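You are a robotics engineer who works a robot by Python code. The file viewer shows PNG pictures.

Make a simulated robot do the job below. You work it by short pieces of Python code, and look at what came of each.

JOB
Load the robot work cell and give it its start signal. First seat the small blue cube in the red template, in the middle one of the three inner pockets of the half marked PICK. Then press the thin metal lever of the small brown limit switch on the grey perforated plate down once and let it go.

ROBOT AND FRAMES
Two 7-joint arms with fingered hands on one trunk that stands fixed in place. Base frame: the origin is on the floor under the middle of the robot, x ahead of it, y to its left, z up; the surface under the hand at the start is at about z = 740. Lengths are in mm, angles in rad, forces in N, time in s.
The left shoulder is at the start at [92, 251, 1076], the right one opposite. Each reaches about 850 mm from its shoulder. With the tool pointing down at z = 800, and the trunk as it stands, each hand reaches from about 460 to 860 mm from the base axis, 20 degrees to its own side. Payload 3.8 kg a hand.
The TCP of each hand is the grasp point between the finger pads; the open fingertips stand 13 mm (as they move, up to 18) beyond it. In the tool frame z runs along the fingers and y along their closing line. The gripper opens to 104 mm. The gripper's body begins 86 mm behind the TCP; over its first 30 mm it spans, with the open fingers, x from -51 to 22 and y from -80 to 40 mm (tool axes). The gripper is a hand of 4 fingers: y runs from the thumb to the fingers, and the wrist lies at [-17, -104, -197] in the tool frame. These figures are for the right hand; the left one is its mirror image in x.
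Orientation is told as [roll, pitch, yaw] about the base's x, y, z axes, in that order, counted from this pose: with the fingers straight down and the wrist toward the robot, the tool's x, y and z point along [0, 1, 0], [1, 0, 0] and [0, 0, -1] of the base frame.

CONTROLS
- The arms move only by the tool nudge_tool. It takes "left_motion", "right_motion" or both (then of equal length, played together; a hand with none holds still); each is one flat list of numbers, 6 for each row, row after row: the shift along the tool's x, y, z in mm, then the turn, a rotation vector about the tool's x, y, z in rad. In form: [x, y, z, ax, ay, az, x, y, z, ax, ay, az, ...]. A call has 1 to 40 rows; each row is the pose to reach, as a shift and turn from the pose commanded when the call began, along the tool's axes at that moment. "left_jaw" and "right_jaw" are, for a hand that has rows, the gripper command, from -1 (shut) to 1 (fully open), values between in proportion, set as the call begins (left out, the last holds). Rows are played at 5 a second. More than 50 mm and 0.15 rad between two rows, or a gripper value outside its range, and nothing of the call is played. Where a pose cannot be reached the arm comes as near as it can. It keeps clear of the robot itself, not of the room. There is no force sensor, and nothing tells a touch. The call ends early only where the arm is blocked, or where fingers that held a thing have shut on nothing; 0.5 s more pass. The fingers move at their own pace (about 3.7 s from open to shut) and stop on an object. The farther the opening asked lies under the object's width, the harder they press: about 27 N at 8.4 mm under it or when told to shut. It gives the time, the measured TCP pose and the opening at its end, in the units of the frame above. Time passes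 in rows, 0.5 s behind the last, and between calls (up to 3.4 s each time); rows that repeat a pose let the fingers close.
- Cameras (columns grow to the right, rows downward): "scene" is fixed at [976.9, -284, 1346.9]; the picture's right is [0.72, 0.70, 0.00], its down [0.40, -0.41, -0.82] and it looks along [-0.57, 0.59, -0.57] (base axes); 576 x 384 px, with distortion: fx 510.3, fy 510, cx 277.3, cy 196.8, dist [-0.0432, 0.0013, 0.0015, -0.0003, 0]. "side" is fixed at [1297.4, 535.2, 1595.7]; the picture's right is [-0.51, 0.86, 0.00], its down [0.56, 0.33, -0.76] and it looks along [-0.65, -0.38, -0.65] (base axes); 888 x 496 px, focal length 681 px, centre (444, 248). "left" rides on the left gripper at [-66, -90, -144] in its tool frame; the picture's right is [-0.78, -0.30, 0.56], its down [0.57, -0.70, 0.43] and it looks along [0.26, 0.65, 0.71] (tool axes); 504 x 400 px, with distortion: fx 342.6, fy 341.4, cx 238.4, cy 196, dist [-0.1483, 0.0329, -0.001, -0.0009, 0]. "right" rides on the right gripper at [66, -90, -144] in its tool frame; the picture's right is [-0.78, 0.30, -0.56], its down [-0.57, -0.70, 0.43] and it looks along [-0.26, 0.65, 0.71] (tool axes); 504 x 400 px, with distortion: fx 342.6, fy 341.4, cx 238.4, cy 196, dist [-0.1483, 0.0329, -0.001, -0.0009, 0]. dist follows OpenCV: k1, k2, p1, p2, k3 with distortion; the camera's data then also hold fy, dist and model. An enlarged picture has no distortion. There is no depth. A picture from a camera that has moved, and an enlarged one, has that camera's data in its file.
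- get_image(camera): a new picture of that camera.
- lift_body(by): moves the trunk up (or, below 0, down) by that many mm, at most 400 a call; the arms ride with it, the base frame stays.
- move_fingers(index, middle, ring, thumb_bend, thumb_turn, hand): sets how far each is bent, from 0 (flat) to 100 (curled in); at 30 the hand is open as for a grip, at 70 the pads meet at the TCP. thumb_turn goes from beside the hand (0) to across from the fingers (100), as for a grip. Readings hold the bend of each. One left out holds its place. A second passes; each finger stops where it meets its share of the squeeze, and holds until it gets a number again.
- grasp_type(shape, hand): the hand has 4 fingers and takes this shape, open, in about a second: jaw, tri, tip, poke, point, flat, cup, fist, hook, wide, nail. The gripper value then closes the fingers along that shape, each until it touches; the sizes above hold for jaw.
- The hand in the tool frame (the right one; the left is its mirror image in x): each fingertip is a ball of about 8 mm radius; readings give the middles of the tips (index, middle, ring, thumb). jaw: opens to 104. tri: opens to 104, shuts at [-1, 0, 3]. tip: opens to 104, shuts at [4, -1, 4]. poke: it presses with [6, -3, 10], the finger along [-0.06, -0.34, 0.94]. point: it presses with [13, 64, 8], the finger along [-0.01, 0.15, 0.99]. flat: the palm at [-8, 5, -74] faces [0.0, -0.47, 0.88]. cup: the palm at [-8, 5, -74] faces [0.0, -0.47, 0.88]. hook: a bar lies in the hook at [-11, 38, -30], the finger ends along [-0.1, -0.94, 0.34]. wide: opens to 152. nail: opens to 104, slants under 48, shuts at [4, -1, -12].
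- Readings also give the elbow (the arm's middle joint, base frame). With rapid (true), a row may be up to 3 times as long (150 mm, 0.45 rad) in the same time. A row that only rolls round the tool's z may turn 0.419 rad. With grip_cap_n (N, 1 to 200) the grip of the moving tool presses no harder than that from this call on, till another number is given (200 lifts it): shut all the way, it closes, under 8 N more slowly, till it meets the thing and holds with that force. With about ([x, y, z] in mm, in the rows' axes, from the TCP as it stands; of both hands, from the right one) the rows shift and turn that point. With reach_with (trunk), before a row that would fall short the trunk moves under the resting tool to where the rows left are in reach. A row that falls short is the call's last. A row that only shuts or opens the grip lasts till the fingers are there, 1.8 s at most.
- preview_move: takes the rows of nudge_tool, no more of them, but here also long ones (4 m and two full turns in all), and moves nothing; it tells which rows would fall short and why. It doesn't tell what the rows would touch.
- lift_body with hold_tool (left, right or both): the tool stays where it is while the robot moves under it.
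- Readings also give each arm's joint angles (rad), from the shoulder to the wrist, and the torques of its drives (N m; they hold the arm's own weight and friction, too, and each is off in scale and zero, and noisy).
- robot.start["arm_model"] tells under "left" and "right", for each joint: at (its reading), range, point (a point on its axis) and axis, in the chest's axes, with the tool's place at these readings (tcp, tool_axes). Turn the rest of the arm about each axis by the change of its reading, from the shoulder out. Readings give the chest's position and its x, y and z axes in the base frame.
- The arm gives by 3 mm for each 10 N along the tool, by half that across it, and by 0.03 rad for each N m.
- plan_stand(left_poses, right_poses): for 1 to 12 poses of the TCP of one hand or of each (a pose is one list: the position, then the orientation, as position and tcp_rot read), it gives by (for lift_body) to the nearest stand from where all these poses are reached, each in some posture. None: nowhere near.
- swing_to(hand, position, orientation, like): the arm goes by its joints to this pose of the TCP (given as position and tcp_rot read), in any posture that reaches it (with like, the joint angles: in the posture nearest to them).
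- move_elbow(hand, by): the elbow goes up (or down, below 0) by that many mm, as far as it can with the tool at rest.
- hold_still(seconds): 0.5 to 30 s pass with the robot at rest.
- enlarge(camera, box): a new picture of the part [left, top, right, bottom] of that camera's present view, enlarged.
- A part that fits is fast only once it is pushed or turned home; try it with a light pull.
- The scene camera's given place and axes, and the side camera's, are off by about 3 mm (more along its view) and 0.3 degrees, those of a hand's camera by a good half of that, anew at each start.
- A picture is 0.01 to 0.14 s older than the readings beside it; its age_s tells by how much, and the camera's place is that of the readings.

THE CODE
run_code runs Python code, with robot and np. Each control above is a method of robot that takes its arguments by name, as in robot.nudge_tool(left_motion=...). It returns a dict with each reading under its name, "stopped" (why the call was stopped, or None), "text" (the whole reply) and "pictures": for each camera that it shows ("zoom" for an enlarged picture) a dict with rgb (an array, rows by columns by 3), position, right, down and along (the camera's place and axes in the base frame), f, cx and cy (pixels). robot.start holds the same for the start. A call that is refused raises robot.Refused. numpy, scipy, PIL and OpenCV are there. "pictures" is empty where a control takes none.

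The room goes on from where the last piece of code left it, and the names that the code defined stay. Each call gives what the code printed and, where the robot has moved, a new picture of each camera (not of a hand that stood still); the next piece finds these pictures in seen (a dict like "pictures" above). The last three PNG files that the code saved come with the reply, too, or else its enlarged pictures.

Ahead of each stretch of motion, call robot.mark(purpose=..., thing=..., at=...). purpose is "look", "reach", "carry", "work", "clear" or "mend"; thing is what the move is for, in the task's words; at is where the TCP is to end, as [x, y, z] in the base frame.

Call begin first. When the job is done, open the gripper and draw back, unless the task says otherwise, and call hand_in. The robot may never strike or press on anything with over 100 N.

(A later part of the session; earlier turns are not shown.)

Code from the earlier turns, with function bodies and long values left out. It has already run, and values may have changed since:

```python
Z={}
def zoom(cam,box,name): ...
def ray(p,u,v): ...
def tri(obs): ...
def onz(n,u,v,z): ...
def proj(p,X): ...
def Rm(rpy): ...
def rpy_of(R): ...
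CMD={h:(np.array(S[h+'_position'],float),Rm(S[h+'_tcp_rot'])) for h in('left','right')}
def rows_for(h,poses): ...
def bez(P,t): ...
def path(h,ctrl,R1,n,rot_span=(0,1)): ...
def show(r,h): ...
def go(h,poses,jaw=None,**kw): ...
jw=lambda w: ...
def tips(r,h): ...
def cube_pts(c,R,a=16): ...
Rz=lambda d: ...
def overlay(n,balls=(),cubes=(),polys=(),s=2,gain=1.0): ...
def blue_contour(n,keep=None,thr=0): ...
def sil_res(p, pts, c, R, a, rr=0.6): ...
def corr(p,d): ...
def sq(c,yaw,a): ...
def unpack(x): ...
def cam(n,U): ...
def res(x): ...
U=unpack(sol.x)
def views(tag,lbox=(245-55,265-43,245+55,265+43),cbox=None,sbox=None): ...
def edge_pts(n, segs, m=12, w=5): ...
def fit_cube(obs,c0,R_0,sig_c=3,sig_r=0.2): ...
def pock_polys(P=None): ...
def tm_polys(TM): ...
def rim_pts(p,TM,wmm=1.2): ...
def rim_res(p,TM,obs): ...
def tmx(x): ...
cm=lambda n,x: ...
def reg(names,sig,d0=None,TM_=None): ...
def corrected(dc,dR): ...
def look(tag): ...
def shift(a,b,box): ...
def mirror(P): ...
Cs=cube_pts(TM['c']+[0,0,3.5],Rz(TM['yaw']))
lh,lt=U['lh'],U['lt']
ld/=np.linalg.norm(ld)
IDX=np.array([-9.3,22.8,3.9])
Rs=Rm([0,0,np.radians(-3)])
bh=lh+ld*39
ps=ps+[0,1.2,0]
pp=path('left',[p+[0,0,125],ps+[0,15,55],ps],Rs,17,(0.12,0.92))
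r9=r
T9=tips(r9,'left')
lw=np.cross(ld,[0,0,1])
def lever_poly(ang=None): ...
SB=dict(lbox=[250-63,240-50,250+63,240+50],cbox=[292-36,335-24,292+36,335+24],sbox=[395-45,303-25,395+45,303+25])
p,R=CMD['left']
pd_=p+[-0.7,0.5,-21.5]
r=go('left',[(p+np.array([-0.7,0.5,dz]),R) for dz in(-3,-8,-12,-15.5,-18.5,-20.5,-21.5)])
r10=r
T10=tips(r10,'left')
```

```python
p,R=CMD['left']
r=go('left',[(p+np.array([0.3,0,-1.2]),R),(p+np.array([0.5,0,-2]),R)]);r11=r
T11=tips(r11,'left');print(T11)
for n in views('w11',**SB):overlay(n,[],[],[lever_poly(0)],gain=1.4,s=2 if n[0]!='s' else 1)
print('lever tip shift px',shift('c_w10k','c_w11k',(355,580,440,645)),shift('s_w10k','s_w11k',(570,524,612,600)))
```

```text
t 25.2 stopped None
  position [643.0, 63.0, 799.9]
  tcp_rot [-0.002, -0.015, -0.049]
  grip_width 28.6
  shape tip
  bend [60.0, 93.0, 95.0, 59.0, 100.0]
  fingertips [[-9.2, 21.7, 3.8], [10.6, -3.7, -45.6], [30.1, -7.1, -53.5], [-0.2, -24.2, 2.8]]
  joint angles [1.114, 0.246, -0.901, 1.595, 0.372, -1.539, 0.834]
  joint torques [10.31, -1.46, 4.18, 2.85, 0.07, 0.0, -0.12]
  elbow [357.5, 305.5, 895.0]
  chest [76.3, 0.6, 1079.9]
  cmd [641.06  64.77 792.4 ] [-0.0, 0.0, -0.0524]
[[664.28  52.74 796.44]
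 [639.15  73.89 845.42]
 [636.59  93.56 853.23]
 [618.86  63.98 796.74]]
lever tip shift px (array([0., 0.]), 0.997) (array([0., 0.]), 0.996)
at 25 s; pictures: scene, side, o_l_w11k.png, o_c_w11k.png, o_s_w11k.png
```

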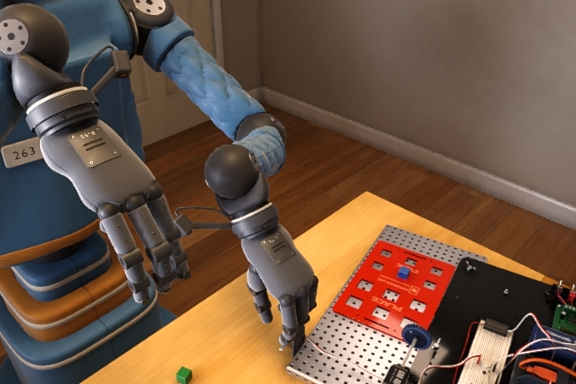

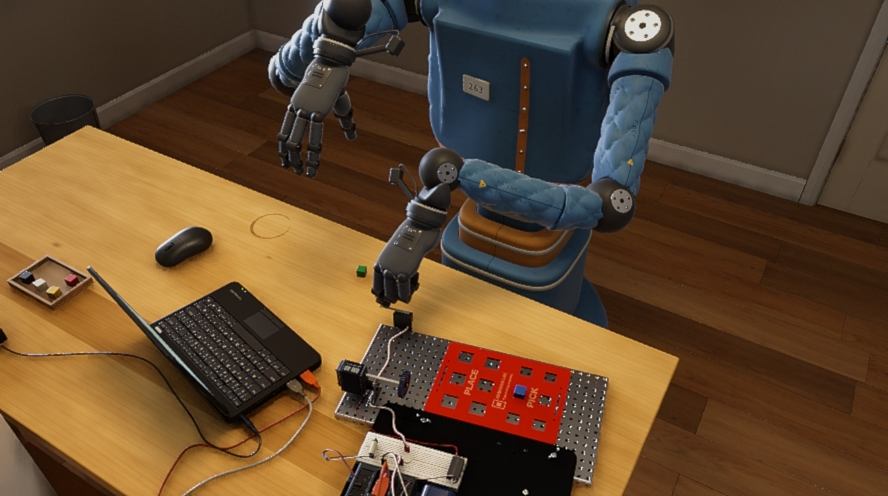

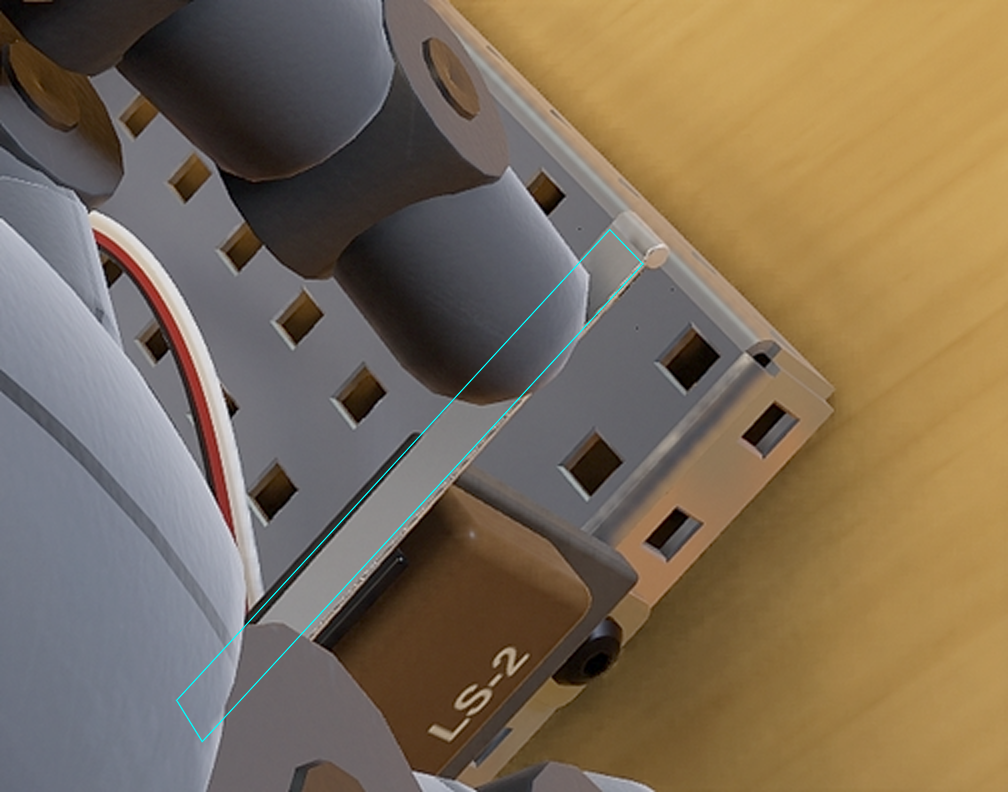

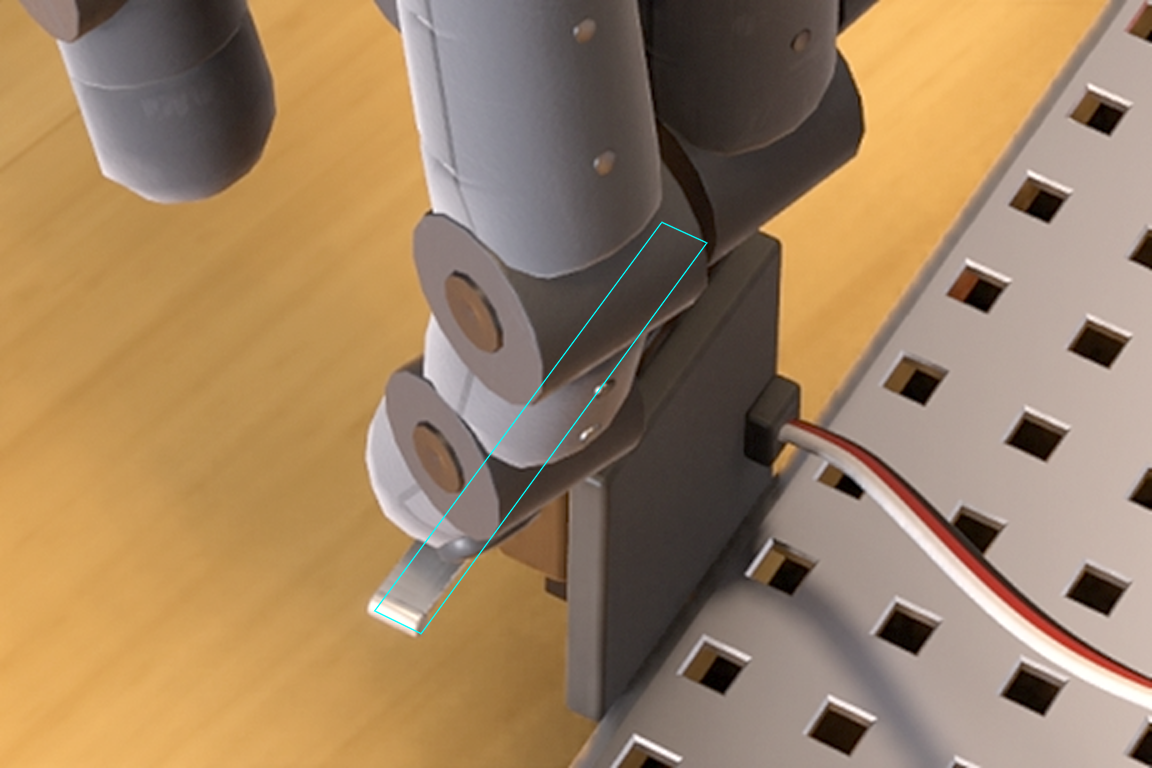

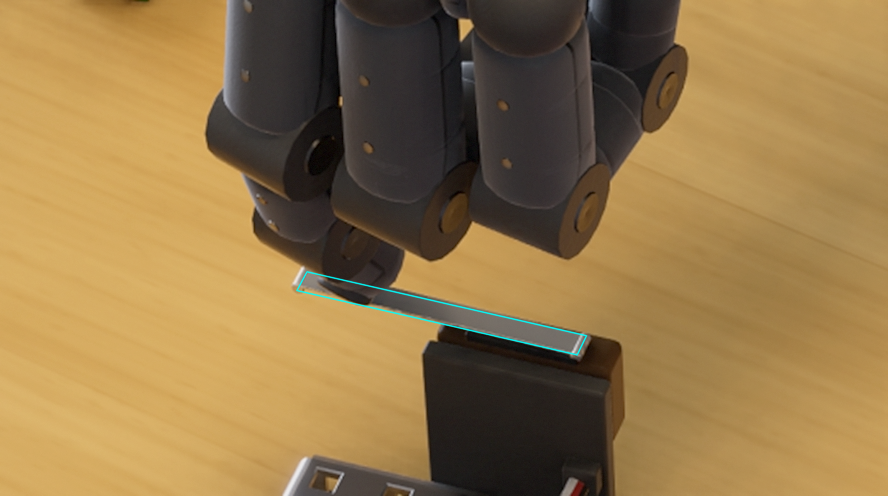

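```python
p,R=CMD['left'];pe=np.array([565,215,945.])
robot.mark(purpose='clear',thing='thin metal lever of the limit switch',at=pe.tolist())
r=go('left',[(p+np.array([0,0,dz]),R) for dz in(5,12,21,34)])
p,R=CMD['left']
r=go('left',path('left',[p+[0,10,70],pe],R,12),jaw=1,grip_cap_n=200);r12=r
views('f1',lbox=None,cbox=[402-36,272-24,402+36,272+24],sbox=[520-45,390-25,520+45,390+25])
views('f2',lbox=None,sbox=SB['sbox'])
overlay('c_f1k',polys=[Cs[[1,3,7,5]]],gain=1.3);overlay('s_f1k',polys=[Cs[[1,3,7,5]]],gain=1.5,s=1);overlay('s_f2k',polys=[lever_poly()],gain=1.3,s=1)
```

```text
t 26.4 stopped None
  position [640.3, 64.9, 827.4]
  tcp_rot [0.001, -0.004, -0.05]
  grip_width 29.4
  shape tip
  bend [59.0, 93.0, 95.0, 59.0, 100.0]
  fingertips [[-8.2, 21.8, 3.2], [10.6, -3.7, -45.6], [30.1, -7.1, -53.5], [-0.2, -24.2, 2.8]]
  joint angles [1.171, 0.244, -0.892, 1.614, 0.421, -1.609, 0.833]
  joint torques [15.95, -2.09, 7.4, 4.92, -0.4, 0.45, -0.02]
  elbow [368.0, 307.4, 914.0]
  chest [77.2, 0.6, 1079.9]
  cmd [641.06  64.77 826.4 ] [-0.0, 0.0, -0.0524]
t 29.4 stopped None
  position [564.2, 212.8, 946.7]
  tcp_rot [0.001, -0.004, -0.05]
  grip_width 91.8
  shape tip
  bend [31.0, 93.0, 95.0, 35.0, 98.0]
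  fingertips [[-13.0, 57.9, 3.1], [10.6, -3.7, -45.6], [30.1, -7.1, -53.5], [-0.1, -59.9, 1.6]]
  joint angles [1.262, 0.695, -0.688, 2.063, 0.846, -1.829, 0.831]
  joint torques [13.64, 1.09, 7.1, 1.91, -0.46, 0.51, -0.04]
  elbow [330.7, 443.9, 972.2]
  chest [77.8, -0.0, 1077.6]
  cmd [565. 215. 945.] [-0.0, 0.0, -0.0524]
at 30 s; pictures: scene, left, side, o_c_f1k.png, o_s_f1k.png, o_s_f2k.png
```

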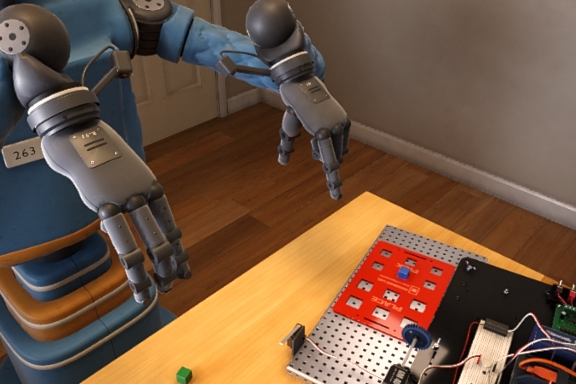

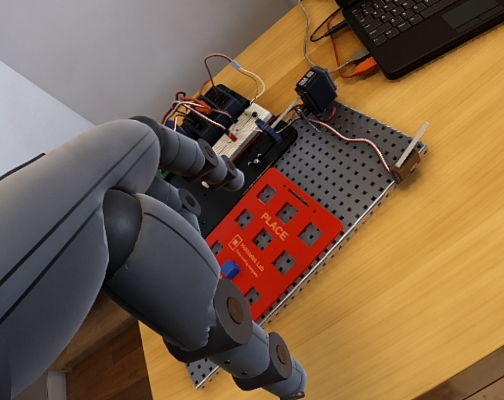

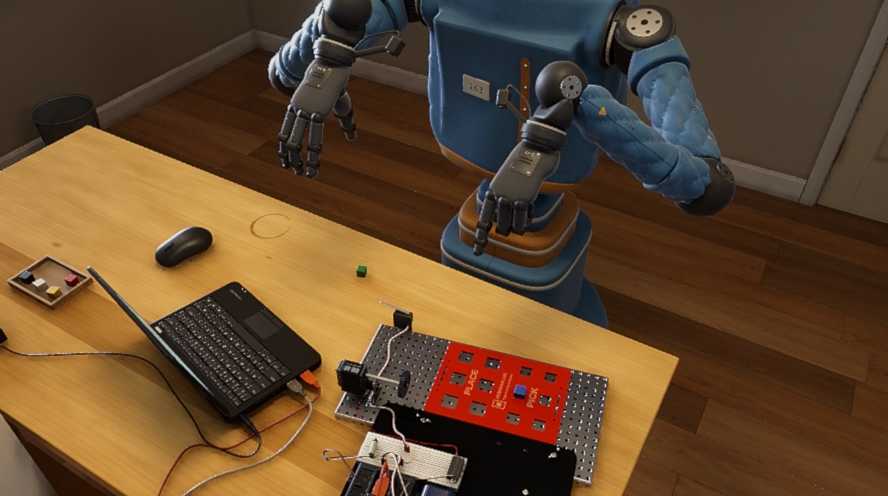

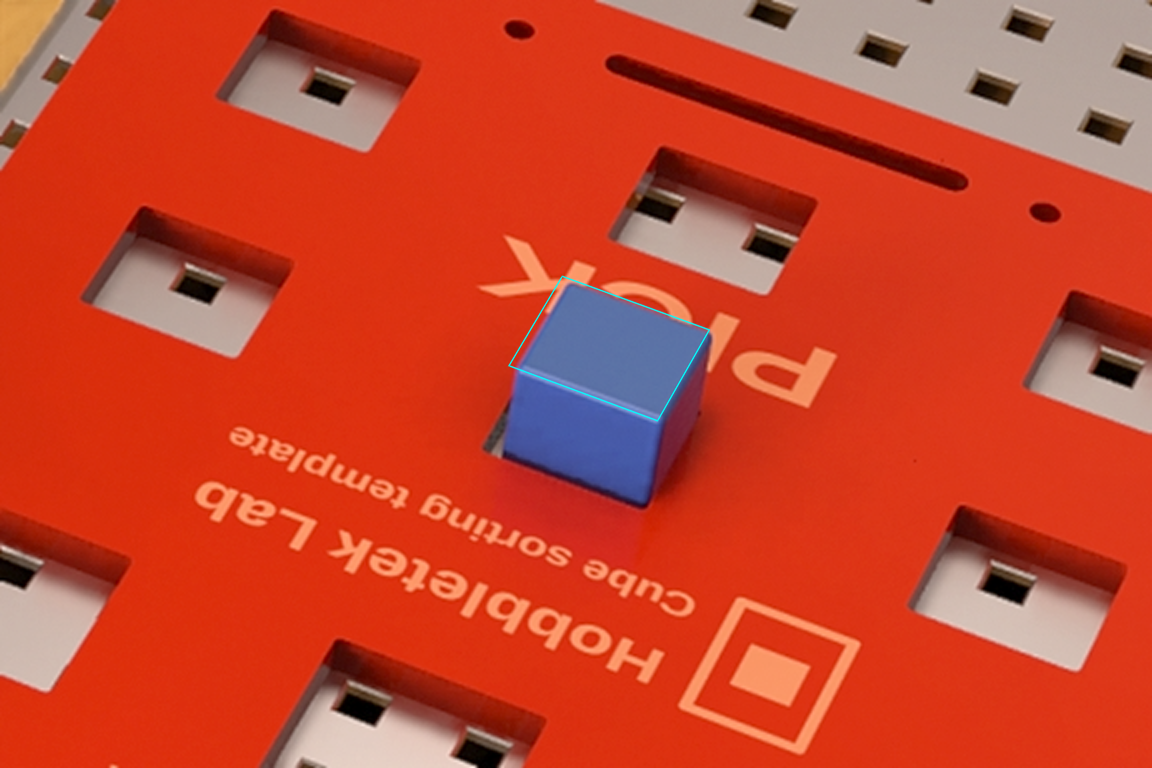

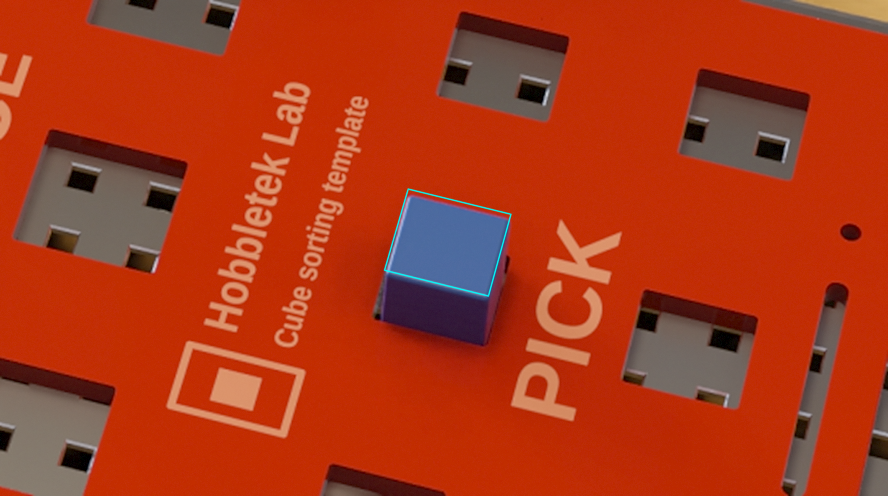

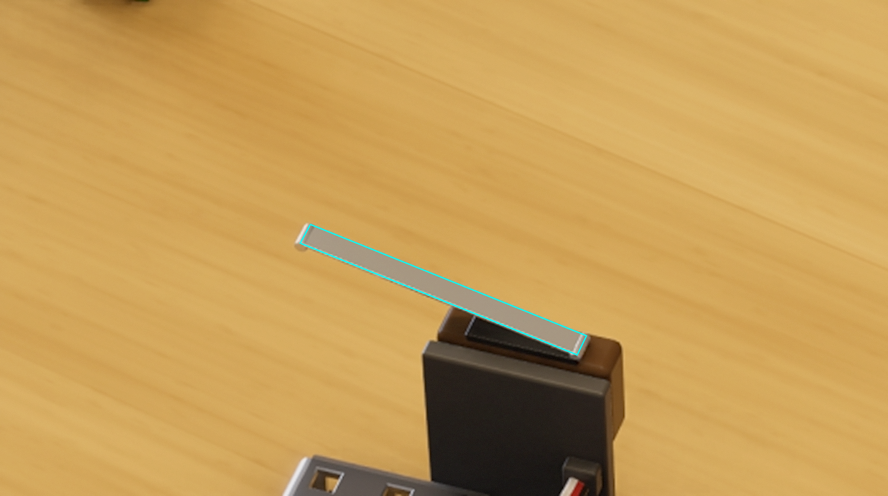

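Request:
hand_in()

```text
Handed in.
```

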